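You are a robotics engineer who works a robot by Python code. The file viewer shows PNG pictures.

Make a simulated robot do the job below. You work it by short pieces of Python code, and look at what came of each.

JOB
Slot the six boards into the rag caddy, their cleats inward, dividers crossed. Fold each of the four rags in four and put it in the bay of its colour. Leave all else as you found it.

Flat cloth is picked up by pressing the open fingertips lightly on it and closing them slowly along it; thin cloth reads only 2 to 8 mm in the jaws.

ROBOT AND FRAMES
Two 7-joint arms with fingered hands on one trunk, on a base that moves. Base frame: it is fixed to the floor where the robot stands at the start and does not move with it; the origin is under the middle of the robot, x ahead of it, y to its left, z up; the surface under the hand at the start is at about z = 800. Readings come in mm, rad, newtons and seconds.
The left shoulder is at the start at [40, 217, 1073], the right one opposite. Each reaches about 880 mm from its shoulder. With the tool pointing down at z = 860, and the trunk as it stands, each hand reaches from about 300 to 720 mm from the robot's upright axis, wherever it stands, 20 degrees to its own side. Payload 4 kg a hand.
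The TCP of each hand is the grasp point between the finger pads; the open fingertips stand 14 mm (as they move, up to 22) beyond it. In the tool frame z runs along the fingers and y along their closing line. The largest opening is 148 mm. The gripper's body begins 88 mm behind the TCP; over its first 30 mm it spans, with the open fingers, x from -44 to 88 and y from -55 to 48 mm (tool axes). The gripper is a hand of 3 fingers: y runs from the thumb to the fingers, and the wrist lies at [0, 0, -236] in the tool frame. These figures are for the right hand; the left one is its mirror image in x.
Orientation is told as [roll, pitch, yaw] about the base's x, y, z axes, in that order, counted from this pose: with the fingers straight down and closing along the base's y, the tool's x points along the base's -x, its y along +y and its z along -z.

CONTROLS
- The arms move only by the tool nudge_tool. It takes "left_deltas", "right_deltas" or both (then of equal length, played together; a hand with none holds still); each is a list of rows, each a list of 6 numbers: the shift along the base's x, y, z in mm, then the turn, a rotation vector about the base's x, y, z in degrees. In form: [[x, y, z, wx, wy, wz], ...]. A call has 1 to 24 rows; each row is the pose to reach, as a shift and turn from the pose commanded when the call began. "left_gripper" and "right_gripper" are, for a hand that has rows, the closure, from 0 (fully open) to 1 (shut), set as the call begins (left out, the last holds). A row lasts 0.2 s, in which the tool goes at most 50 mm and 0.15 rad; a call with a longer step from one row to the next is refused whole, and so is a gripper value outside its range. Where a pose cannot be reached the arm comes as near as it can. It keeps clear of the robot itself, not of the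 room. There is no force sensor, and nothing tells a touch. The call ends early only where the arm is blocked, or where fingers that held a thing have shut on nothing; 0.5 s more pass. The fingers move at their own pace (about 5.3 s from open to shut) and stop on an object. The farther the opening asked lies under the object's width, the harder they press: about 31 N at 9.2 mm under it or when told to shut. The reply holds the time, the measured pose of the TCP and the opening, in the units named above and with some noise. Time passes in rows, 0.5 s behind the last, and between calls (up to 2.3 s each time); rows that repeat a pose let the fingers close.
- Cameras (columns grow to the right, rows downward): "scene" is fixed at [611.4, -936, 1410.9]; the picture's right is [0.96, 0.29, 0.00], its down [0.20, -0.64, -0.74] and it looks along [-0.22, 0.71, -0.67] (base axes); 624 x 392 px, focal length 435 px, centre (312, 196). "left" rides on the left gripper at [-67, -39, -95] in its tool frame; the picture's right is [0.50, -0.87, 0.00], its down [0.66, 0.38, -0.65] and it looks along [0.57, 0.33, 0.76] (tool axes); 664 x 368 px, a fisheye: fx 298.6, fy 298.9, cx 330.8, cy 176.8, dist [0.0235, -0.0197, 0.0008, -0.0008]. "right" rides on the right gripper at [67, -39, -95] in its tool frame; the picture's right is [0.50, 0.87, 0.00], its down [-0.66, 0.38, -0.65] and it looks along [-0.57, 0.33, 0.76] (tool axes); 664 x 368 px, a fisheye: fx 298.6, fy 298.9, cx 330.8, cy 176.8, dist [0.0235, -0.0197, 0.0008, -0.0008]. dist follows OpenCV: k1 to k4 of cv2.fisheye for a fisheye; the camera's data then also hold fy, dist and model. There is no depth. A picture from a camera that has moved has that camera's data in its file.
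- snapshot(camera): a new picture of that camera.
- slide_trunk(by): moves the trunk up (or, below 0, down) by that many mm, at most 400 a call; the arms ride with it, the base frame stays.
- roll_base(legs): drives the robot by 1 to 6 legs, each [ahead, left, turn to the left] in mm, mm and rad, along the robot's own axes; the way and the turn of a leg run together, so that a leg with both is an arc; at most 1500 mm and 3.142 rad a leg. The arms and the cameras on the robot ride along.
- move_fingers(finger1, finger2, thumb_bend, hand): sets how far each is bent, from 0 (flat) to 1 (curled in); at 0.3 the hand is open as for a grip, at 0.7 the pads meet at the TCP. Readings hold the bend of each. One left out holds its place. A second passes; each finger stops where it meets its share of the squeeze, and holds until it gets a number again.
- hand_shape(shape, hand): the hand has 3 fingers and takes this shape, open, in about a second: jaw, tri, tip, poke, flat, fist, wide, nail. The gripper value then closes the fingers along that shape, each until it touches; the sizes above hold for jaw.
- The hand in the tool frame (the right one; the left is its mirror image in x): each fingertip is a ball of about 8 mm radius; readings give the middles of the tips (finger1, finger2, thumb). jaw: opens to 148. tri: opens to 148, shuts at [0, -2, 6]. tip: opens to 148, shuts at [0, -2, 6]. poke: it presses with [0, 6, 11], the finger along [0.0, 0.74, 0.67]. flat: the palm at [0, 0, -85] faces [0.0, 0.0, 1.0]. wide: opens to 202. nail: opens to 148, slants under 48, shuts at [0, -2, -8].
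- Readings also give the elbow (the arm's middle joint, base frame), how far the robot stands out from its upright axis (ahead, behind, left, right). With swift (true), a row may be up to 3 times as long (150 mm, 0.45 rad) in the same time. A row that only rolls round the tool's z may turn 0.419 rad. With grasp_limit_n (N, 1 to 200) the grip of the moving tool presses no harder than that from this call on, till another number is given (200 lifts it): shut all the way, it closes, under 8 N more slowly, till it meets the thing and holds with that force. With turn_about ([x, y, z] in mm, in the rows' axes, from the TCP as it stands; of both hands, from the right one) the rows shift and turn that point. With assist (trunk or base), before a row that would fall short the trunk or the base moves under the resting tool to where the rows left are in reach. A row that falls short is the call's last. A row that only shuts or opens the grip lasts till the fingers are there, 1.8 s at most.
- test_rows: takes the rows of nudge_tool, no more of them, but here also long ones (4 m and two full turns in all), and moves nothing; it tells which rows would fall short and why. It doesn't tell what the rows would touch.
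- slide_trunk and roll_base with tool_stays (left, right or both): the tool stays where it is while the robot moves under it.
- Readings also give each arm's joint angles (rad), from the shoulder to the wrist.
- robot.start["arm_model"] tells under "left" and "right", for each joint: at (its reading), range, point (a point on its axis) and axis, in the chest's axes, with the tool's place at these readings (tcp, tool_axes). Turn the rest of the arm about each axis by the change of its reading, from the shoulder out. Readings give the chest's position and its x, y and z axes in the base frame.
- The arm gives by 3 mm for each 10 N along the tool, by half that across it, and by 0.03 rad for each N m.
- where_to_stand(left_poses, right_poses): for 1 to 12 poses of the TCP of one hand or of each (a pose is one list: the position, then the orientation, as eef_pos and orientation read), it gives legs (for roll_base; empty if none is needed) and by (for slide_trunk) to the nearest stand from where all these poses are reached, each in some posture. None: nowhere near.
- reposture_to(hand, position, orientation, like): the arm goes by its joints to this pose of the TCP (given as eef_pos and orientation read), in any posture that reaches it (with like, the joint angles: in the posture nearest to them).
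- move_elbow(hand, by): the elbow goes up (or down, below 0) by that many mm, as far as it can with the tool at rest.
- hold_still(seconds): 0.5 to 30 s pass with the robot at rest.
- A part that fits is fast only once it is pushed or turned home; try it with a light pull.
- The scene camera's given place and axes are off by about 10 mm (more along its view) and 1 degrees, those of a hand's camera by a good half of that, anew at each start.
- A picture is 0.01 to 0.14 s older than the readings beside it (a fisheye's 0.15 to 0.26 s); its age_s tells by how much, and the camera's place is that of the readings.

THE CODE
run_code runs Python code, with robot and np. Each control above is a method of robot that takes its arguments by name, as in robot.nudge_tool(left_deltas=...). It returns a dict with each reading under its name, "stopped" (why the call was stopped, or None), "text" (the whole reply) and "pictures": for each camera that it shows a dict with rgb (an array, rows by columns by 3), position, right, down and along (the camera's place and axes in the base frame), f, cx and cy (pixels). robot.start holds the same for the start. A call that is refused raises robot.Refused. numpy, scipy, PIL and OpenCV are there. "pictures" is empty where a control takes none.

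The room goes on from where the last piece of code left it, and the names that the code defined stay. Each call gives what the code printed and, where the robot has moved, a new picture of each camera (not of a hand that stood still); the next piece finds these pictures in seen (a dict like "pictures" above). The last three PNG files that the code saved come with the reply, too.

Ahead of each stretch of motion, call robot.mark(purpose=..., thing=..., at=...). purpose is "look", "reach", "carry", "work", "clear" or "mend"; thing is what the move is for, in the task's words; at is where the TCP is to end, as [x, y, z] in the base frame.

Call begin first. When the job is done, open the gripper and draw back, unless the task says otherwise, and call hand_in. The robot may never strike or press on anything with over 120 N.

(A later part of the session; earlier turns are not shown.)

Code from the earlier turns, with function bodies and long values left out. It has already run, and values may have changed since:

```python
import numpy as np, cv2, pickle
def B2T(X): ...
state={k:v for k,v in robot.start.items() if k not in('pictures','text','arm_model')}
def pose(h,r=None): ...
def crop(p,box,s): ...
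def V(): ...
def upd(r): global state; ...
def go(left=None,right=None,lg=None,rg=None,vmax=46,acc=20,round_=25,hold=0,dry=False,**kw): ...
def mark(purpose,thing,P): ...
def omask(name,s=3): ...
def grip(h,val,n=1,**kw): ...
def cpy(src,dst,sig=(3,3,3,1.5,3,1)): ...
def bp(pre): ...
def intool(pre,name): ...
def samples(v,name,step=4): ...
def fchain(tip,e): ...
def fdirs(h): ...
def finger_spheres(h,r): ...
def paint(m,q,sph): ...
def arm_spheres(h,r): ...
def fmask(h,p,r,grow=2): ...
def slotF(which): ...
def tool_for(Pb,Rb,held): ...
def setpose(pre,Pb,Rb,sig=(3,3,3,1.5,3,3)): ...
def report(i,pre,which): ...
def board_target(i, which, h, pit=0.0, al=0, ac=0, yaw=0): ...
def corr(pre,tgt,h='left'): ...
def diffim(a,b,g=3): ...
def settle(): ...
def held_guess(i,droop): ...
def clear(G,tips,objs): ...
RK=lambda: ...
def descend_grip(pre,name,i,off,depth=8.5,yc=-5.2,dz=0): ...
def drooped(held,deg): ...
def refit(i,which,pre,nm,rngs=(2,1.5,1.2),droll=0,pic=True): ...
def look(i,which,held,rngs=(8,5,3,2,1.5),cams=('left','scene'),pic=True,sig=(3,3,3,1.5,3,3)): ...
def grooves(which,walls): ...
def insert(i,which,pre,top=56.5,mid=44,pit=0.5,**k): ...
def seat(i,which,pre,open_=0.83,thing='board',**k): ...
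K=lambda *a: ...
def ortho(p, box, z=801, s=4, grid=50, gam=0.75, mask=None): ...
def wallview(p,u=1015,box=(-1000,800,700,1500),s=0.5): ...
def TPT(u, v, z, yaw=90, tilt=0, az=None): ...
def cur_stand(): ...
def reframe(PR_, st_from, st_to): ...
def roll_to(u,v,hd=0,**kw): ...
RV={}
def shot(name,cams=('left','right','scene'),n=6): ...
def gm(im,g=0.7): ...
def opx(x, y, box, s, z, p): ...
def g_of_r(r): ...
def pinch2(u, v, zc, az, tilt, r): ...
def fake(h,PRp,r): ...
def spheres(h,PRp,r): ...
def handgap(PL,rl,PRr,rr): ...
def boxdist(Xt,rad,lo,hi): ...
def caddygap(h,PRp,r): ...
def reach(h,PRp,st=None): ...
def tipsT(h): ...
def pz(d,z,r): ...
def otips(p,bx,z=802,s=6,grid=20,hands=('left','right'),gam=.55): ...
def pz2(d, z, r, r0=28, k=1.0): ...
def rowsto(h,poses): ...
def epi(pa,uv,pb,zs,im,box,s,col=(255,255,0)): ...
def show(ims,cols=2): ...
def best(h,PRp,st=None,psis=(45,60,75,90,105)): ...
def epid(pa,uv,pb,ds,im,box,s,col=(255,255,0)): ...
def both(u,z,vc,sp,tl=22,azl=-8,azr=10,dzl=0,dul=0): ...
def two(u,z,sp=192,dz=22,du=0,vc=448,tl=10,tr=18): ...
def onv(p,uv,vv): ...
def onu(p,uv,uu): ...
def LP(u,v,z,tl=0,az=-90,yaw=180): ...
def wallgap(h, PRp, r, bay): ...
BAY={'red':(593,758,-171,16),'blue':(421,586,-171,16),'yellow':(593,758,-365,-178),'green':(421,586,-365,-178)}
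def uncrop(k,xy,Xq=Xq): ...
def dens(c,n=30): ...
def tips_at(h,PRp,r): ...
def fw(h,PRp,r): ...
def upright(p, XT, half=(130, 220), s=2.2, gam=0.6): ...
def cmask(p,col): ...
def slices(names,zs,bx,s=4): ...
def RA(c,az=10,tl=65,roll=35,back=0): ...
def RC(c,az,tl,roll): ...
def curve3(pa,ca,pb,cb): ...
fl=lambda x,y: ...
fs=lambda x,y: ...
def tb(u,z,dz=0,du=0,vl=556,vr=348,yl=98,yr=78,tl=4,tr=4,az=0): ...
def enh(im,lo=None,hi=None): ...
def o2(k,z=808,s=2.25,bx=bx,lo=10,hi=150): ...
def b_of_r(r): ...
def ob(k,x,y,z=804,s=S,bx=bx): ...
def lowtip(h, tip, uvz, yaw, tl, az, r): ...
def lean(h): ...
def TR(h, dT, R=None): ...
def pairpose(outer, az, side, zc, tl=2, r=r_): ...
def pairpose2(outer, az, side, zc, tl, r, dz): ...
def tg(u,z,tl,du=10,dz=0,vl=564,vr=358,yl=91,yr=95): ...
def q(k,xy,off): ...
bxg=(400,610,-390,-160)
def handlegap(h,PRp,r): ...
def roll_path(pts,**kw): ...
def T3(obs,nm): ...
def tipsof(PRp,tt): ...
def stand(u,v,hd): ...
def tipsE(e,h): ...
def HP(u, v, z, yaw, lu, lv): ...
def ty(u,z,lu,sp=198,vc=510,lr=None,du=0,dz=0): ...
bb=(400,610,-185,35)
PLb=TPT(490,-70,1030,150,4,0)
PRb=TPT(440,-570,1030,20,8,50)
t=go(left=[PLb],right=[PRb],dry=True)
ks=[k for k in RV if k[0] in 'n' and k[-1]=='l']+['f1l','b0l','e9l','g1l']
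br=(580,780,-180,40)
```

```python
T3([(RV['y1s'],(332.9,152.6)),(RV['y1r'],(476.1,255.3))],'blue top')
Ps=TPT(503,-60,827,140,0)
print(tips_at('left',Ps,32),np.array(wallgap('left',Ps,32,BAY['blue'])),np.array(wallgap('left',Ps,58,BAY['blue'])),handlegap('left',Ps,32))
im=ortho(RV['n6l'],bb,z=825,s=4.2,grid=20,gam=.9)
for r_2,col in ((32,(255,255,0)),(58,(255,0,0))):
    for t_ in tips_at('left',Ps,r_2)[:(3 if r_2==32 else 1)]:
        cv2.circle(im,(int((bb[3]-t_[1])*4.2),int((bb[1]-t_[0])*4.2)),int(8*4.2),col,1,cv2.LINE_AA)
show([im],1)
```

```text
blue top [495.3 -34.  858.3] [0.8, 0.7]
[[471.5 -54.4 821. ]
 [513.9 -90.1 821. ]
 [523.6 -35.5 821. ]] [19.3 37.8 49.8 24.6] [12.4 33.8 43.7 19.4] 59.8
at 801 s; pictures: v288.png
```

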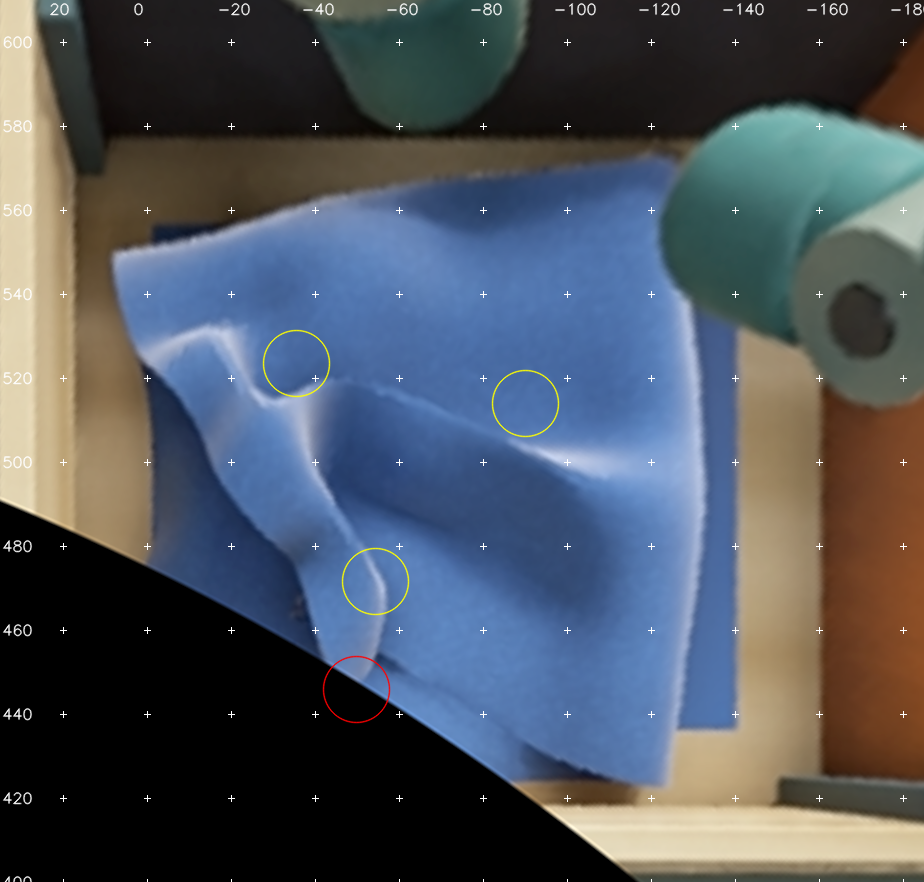

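```python
Ps=TPT(503,-70,828,128,0); Ph=TPT(503,-84,880,128,0)
print(tips_at('left',Ps,30),np.array(wallgap('left',Ps,30,BAY['blue'])),np.array(wallgap('left',Ps,58,BAY['blue'])),np.array(wallgap('left',Ph,60,BAY['blue'])),handlegap('left',Ph,60))
t=go(left=[Ph,Ps],dry=True)
if 'every row' in t:
    mark('mend','blue rag',Ps[0])
    go(left=[Ph],lg=g_of_r(30),vmax=11,acc=5,hold=2)
    print(state['left_finger_gap'],state['left_fingertips'])
    shot('y2')
    im=otips(RV['y2l'],bb,z=830,s=4.2,grid=20,hands=('left',),gam=.9)
    show([im,crop(RV['y2s'],(265,120,385,215),7.6),gm(RV['y2l']['rgb'],.8)],2)
```

```text
[[475.2 -58.8 822. ]
 [507.2 -99.7 822. ]
 [526.6 -51.5 822. ]] [23.  31.  38.1 42.7] [15.8 25.1 31.1 38.4] [20.5 29.1 21.6 55.6] 45.7
6 rows; every row is in reach
left fingertips at the last pose, as now bent (base frame): [[381.0, -197.0, 822.0], [419.0, -334.0, 822.0], [518.0, -232.0, 822.0]]
left rows 18 T [502.4 -83.6 880.4] err [-0.4  0.5  0.4] [0.17, -0.19, -0.14] gap 45.1 q [1.89, 0.9, -1.79, 2.34, -1.96, 1.76, 1.9]
45.1 [[-25.9, 15.8, 6.2], [25.0, 14.6, 4.5], [0.3, -30.1, 5.9]]
at 804 s; pictures: scene, left, v289.png
```

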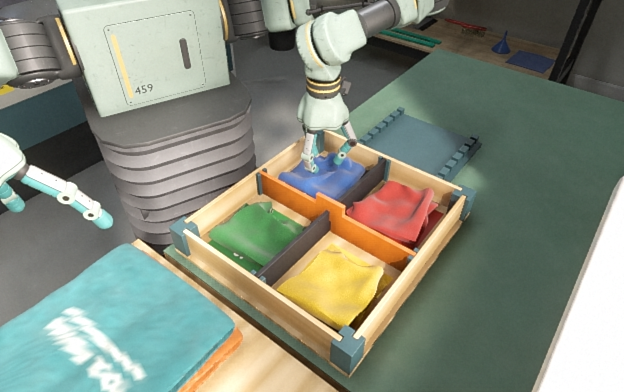

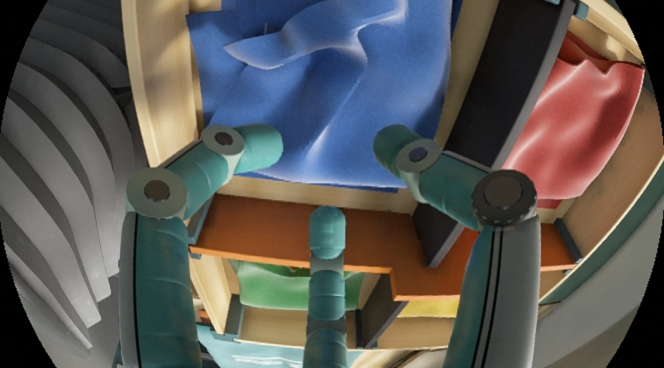

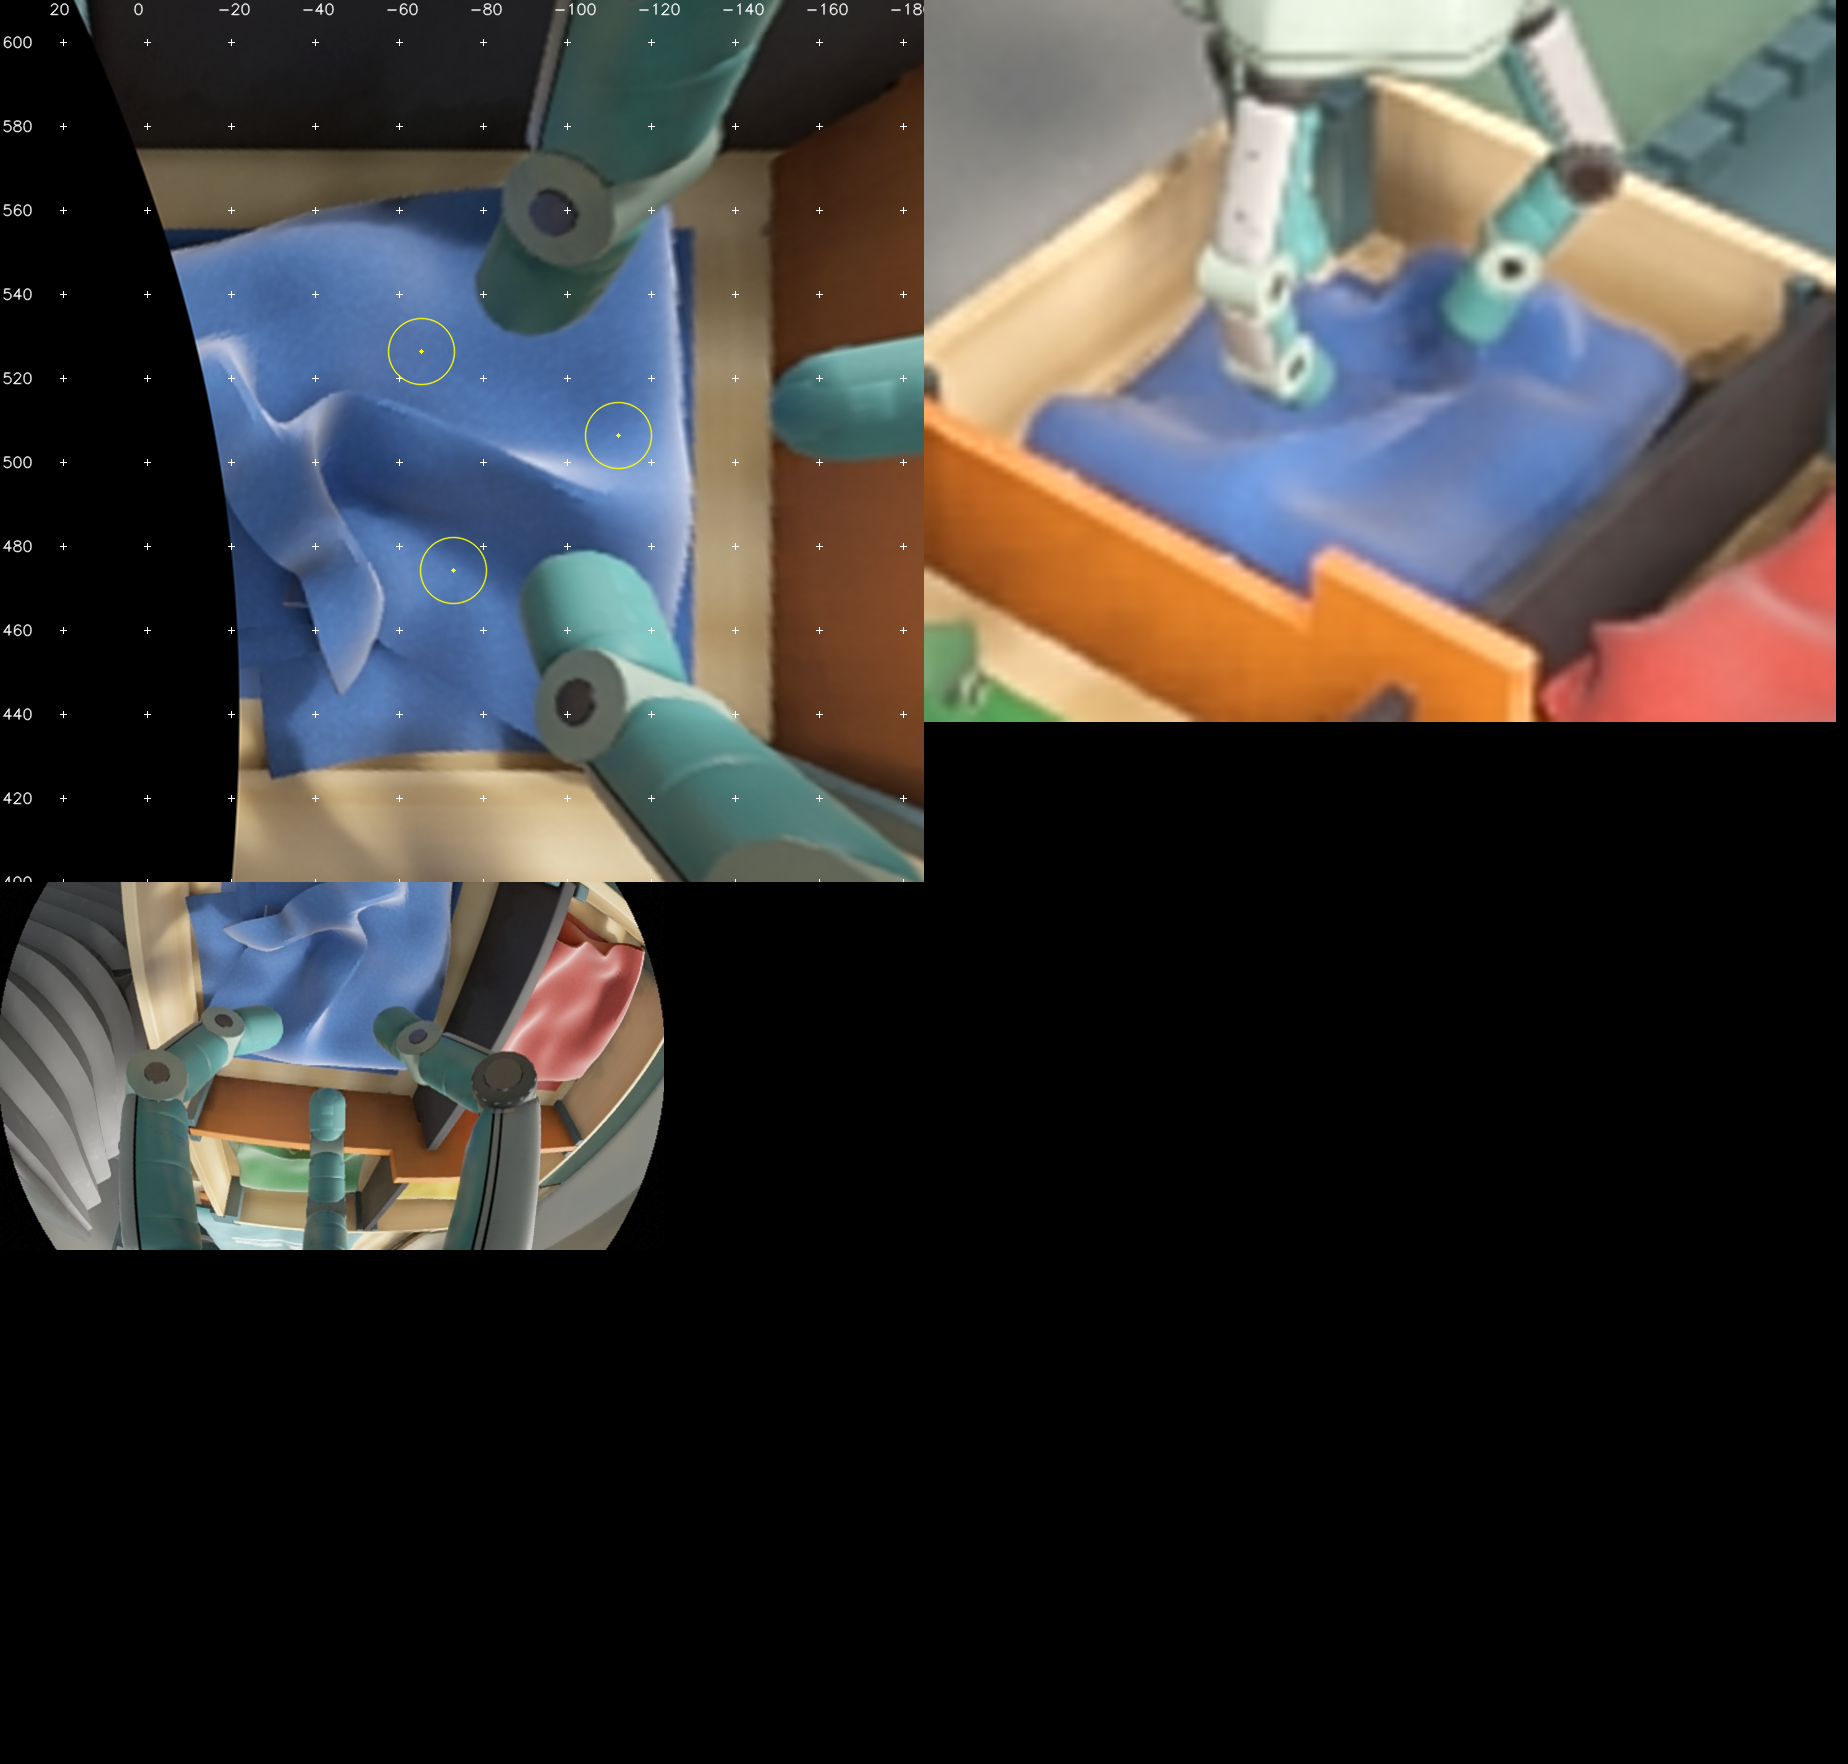

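```python
Ps=TPT(503,-70,826.5,128,0)
mark('mend','blue rag',Ps[0])
go(left=[TPT(503,-78,842,128,0),Ps],vmax=14,acc=6,round_=6,hold=2)
print(tipsT('left'),state['left_fingertips'])
shot('y3',('left','scene'))
show([otips(RV['y3l'],bb,z=818,s=4.2,grid=20,hands=('left',),gam=.9),crop(RV['y3s'],(265,120,385,215),7.6),gm(RV['y3l']['rgb'],.8)],2)
```

```text
left rows 8 T [502.9 -69.7 826.7] err [0.  0.3 0.2] [0.14, 0.34, -0.02] gap 45.4 q [1.78, 0.94, -1.88, 2.36, -2.07, 1.66, 1.94]
[[476.1 -59.4 820.8]
 [506.8 -98.4 822.2]
 [526.8 -51.4 820.6]] [[-24.6, 14.8, 6.1], [25.0, 14.6, 4.5], [0.3, -30.1, 5.9]]
at 807 s; pictures: scene, left, v290.png
```

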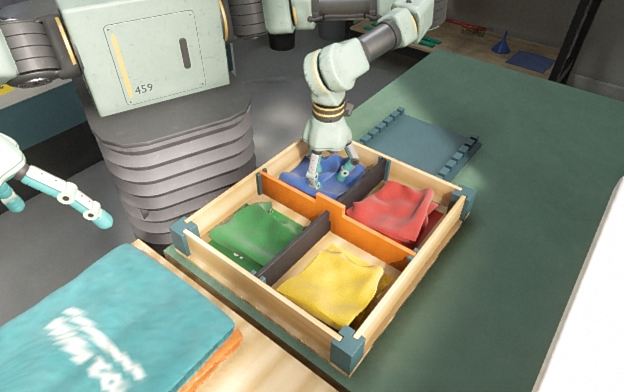

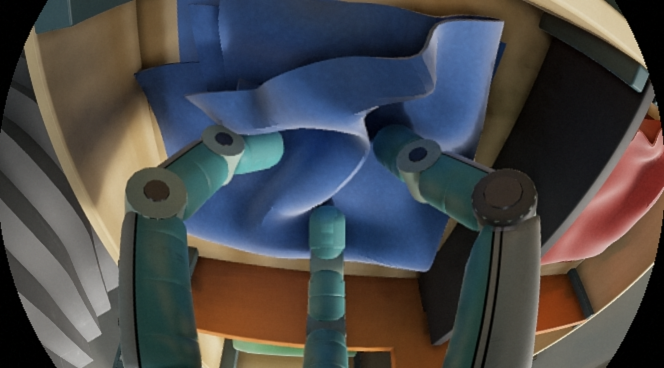

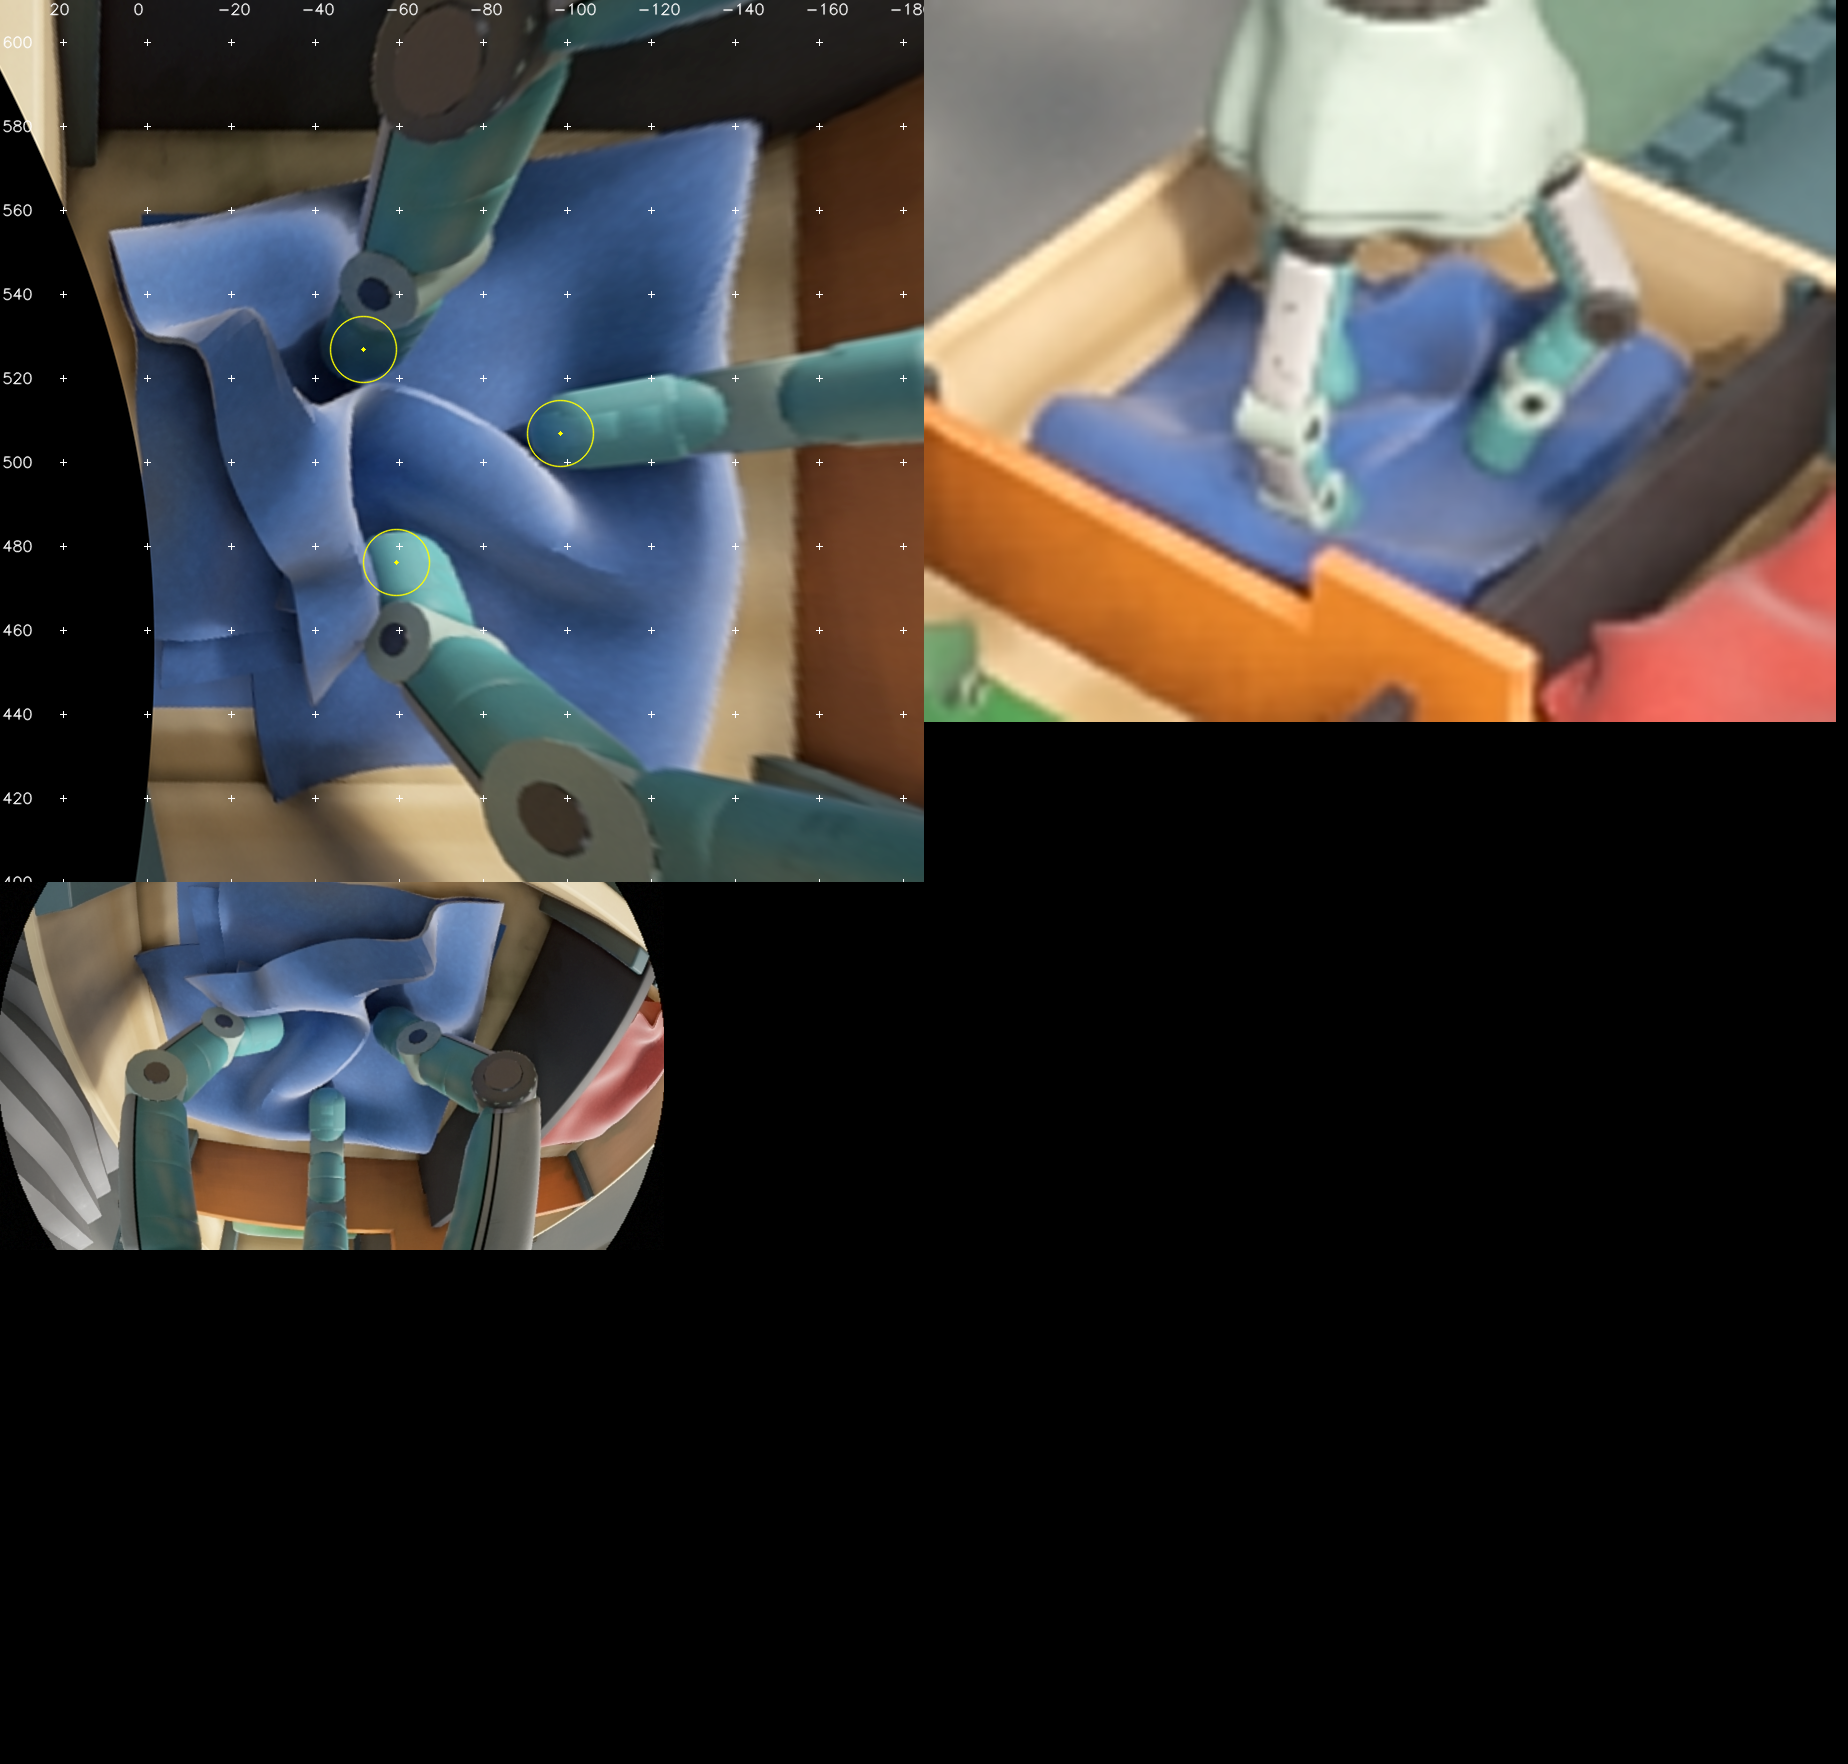

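```python
upd(robot.nudge_tool(left_deltas=[[0,0,-1.2,0,0,0]]))
print(tipsT('left'))
upd(robot.move_fingers(finger1=float(b_of_r(54)),hand='left'))
print(tipsT('left'),state['left_fingertips'])
shot('y4',('left','scene'))
show([otips(RV['y4l'],bb,z=818,s=4.2,grid=20,hands=('left',),gam=.9),crop(RV['y4s'],(265,120,385,215),7.6)],2)
```

```text
[[475.3 -59.5 820.7]
 [506.9 -98.6 821.9]
 [526.9 -51.6 820.3]]
[[454.4 -50.1 820.3]
 [506.6 -99.5 819.6]
 [526.8 -51.9 820.2]] [[-45.7, 25.9, 6.3], [25.4, 15.1, 6.7], [0.3, -30.1, 5.9]]
at 809 s; pictures: scene, left, v291.png
```

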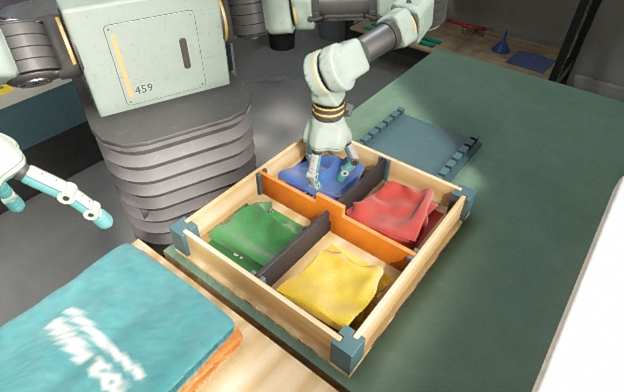

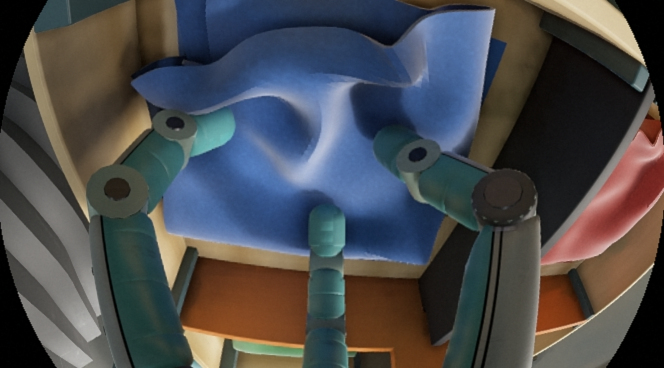

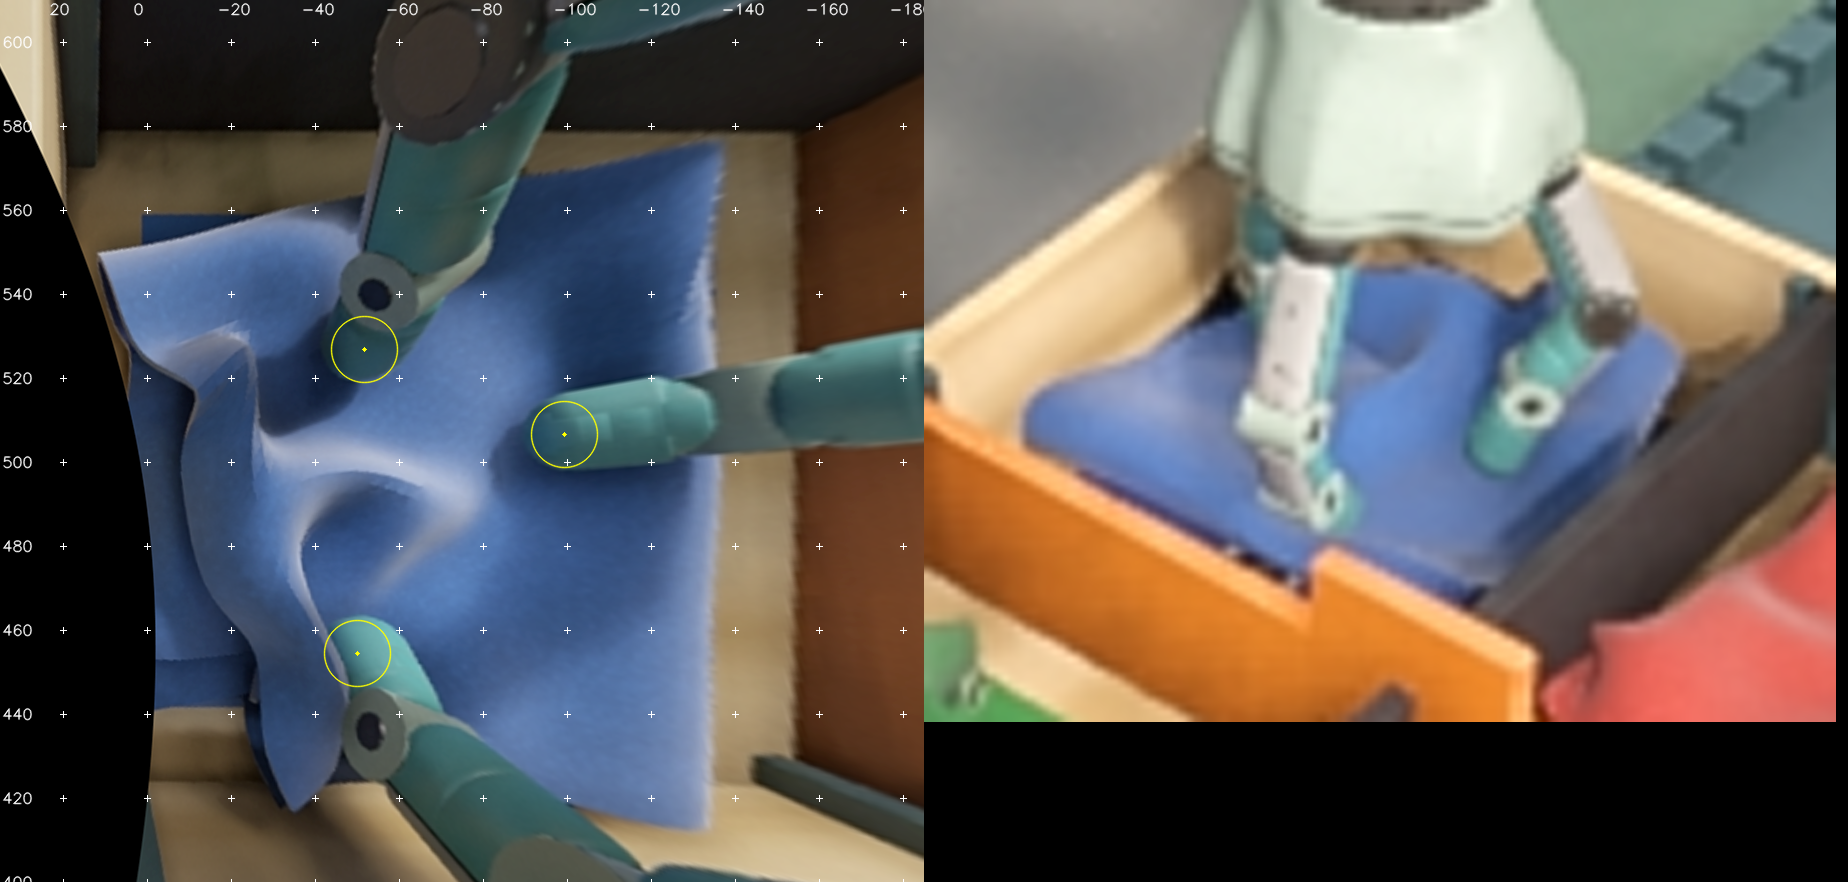

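```python
WL=[TPT(503,-69,833,128,0),TPT(500,-44,832,126,0)]
print([np.array(wallgap('left',w,52,BAY['blue'])) for w in WL])
mark('mend','blue rag',WL[-1][0])
go(left=WL,vmax=9,acc=6,round_=3,hold=2)
print(tipsT('left'))
shot('y5',('left','scene'))
show([otips(RV['y5l'],bb,z=818,s=4.2,grid=20,hands=('left',),gam=.9),crop(RV['y5s'],(265,120,385,215),7.6)],2)
```

```text
[array([19.7, 28.4, 34.9, 39.8]), array([17.4, 29.7, 58.1, 16.5])]
left rows 7 T [500.4 -44.1 831.2] err [ 0.3 -0.2 -0.8] [-0.13, -0.21, 0.26] gap 58.8 q [1.82, 1.02, -1.89, 2.41, -2.09, 1.68, 1.86]
[[451.6 -21.4 825. ]
 [503.2 -73.5 824.5]
 [524.8 -26.5 825.4]]
at 810 s; pictures: scene, left, v292.png
```

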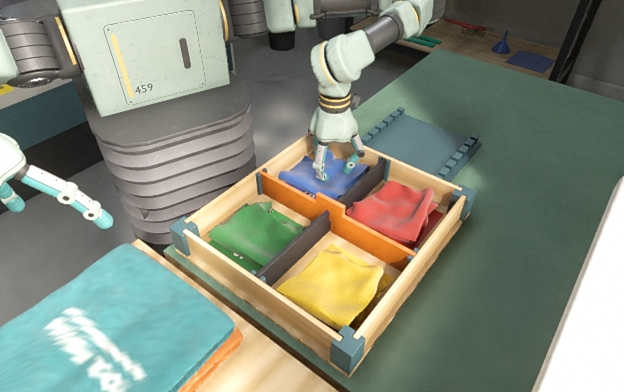

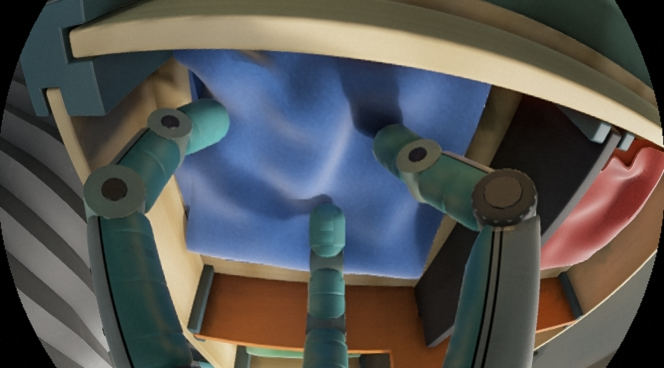

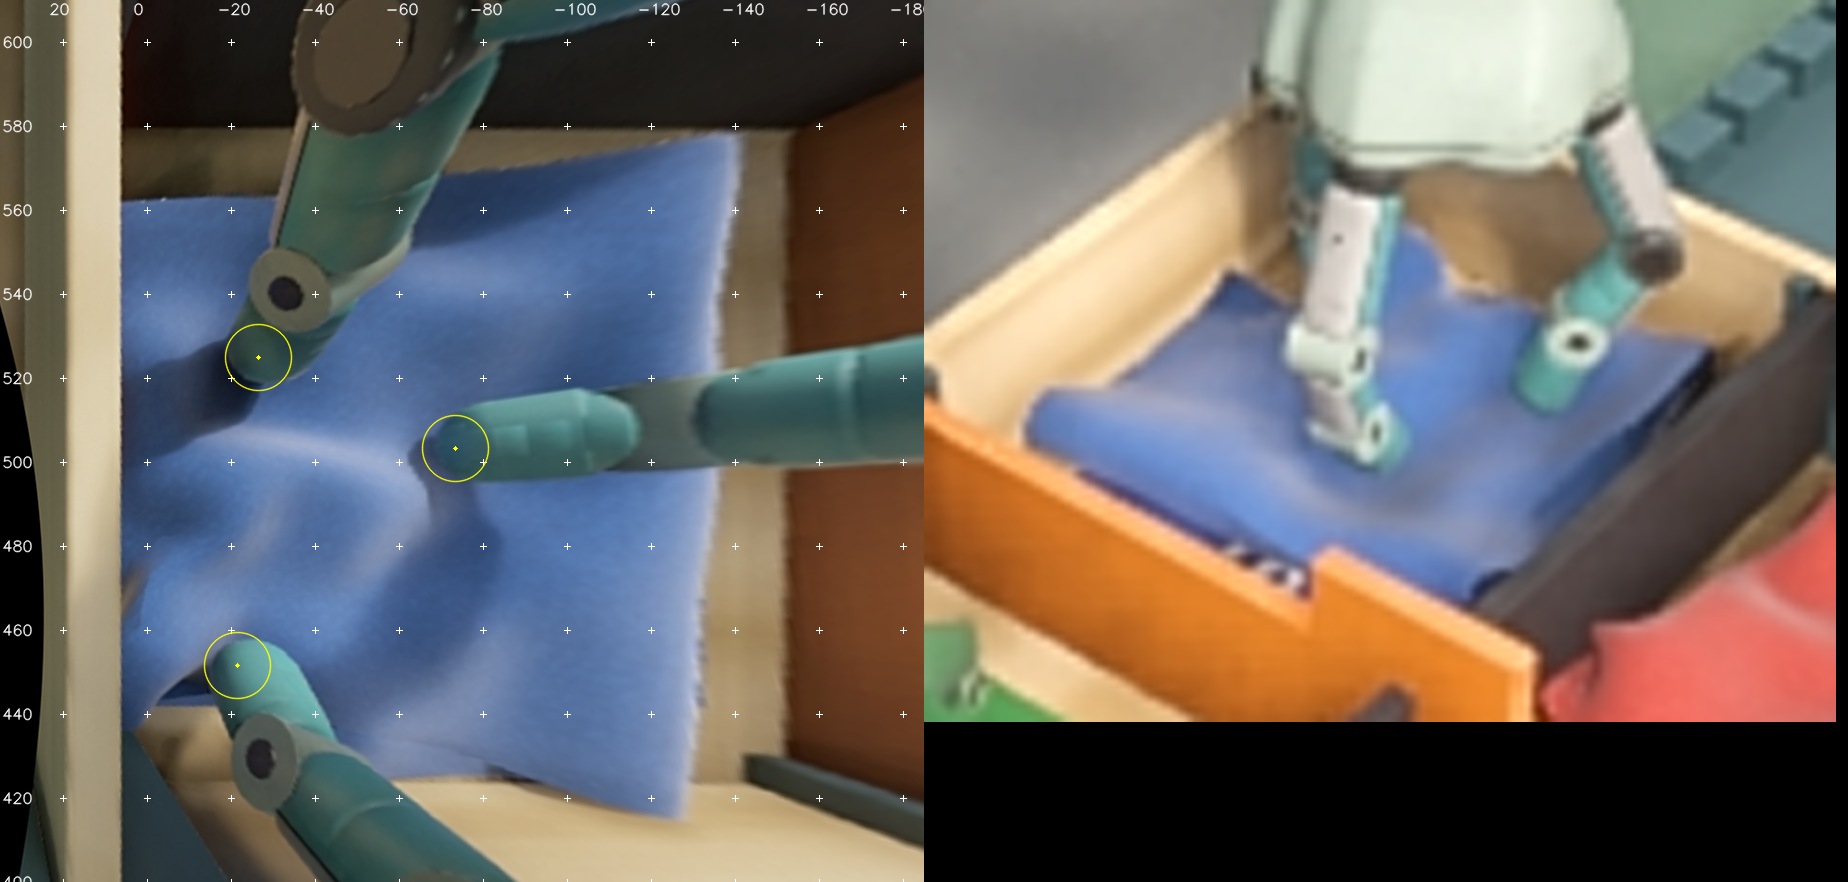

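```python
WL=[TPT(500,-46,880,126,0),TPT(495,-45,1000,128,10,90)]
mark('clear','blue rag',WL[-1][0])
go(left=WL,vmax=30,acc=10,round_=15,hold=3)
shot('y6',n=10)
show([o2('y6l',z=822,s=4.2,bx=bb,lo=10,hi=230),crop(RV['y6s'],(265,120,385,215),7.6),crop(RV['y6r'],(425,205,520,270),9.7),gm(RV['y6l']['rgb'],.9)],2)
```

```text
left rows 11 T [ 494.3  -44.9 1000.3] err [-0.6  0.3  0.3] [-0.21, 0.06, -0.26] gap 58.1 q [2.23, 0.86, -1.8, 2.23, -1.78, 2.12, 1.62]
at 813 s; pictures: scene, left, v293.png
```

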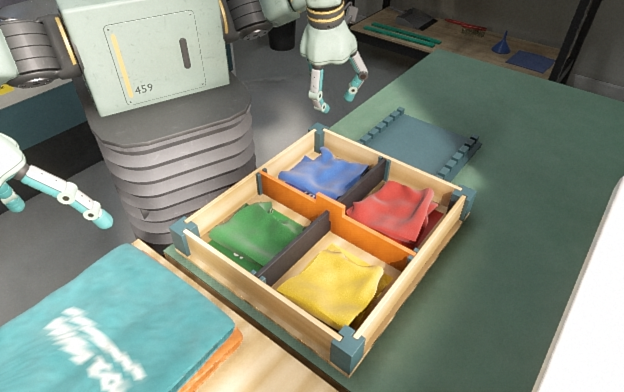

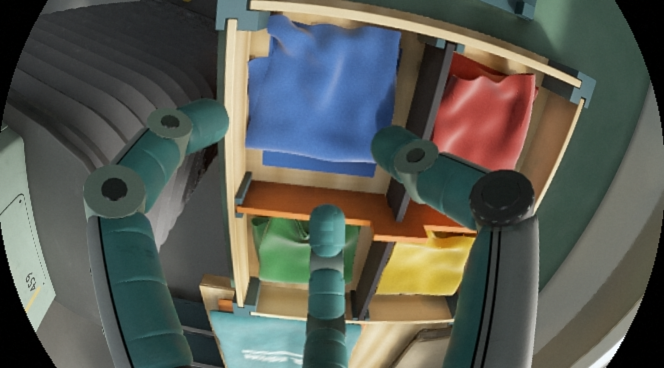

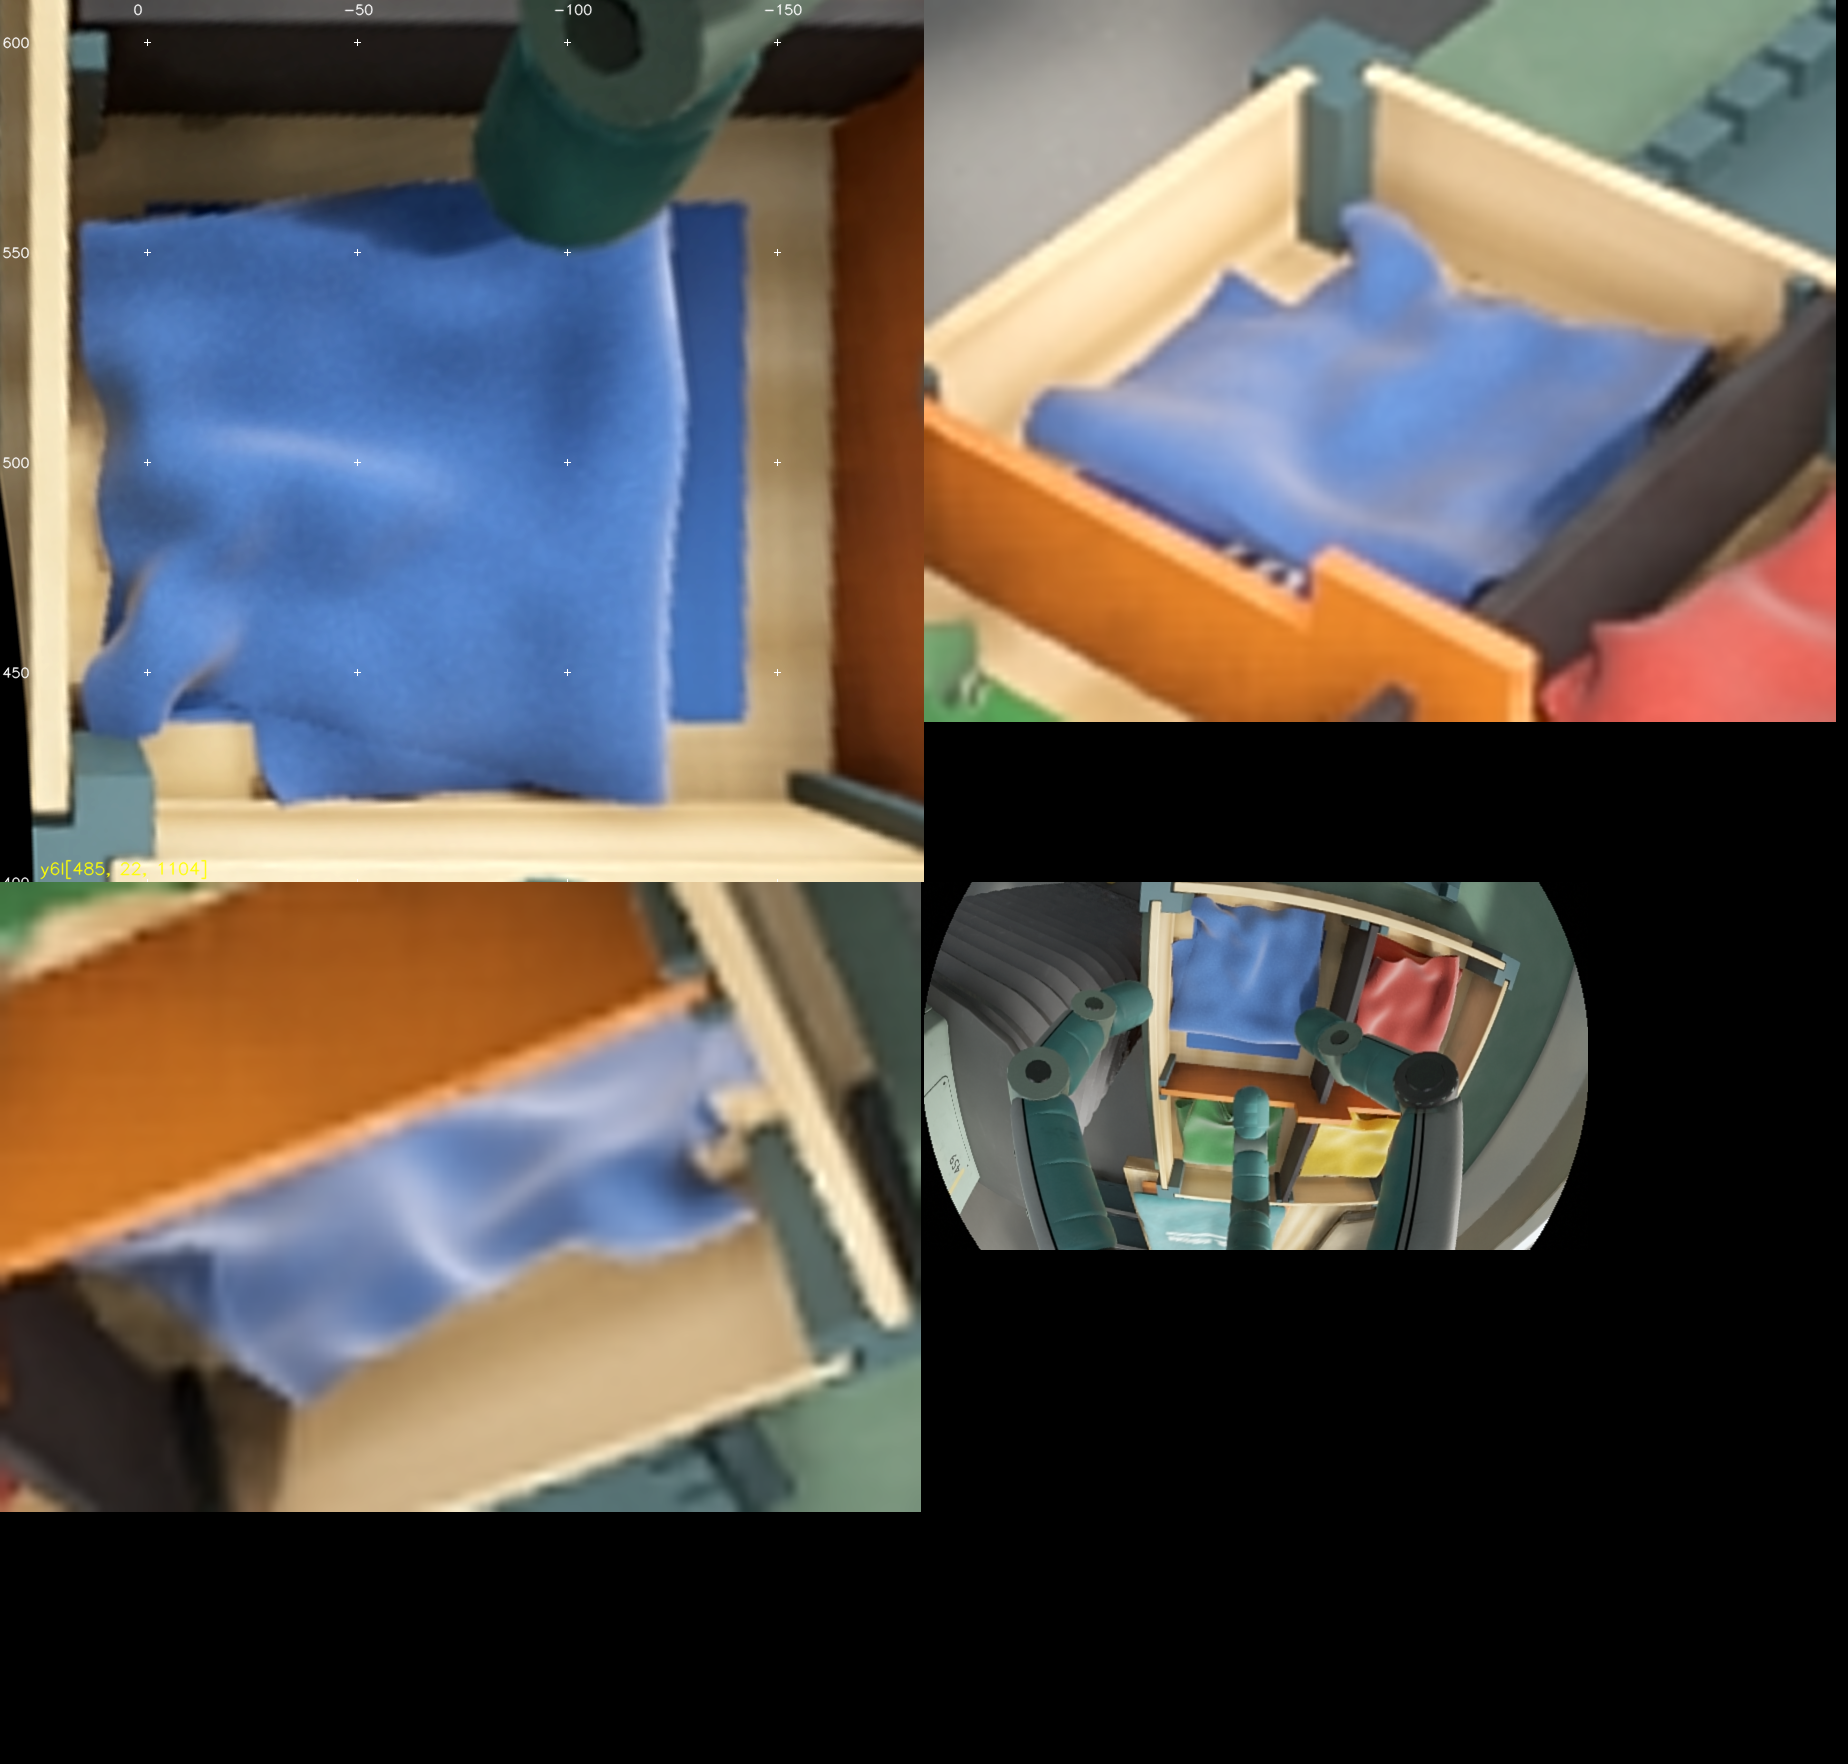

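```python
Ph=TPT(500,-280,885,128,0)
for w in (TPT(500,-278,832,128,0),TPT(498,-243,831,128,0)): print(np.array(wallgap('left',w,24,BAY['green'])),handlegap('left',w,24),np.array(wallgap('left',w,50,BAY['green'])))
print(handgap(Ph,30,pose('right'),82))
WL=[TPT(498,-230,965,128,3,90),Ph]
t=go(left=WL,dry=True)
if 'every row' in t:
    mark('mend','green rag',TPT(500,-278,832)[0])
    go(left=WL,lg=g_of_r(24),vmax=36,acc=10,round_=30,hold=2)
    print(state['left_fingertips'])
    shot('y7')
    show([otips(RV['y7l'],bxg,z=826,s=4,grid=20,hands=('left',),gam=.8),o2('u6l',z=826,s=4,bx=bxg,lo=10,hi=200),gm(RV['y7l']['rgb'],.8)],2)
```

```text
[23.1 36.2 27.5 57. ] 59.4 [17.3 31.  21.2 53.9]
[20.8 37.9 61.1 24.3] 27.9 [15.2 32.5 53.6 20.7]
173.7648816928135
8 rows; every row is in reach
left fingertips at the last pose, as now bent (base frame): [[319.0, -410.0, 878.0], [350.0, -476.0, 878.0], [386.0, -440.0, 878.0]]
left rows 13 T [ 500.3 -280.5  884.4] err [ 0.1 -0.5 -0.6] [0.46, -0.17, -0.14] gap 31.4 q [1.82, 0.33, -1.72, 1.9, -1.9, 1.73, 2.05]
[[-20.4, 12.4, 6.3], [21.6, 11.5, 5.9], [0.4, -23.3, 5.8]]
at 816 s; pictures: scene, left, v294.png
```

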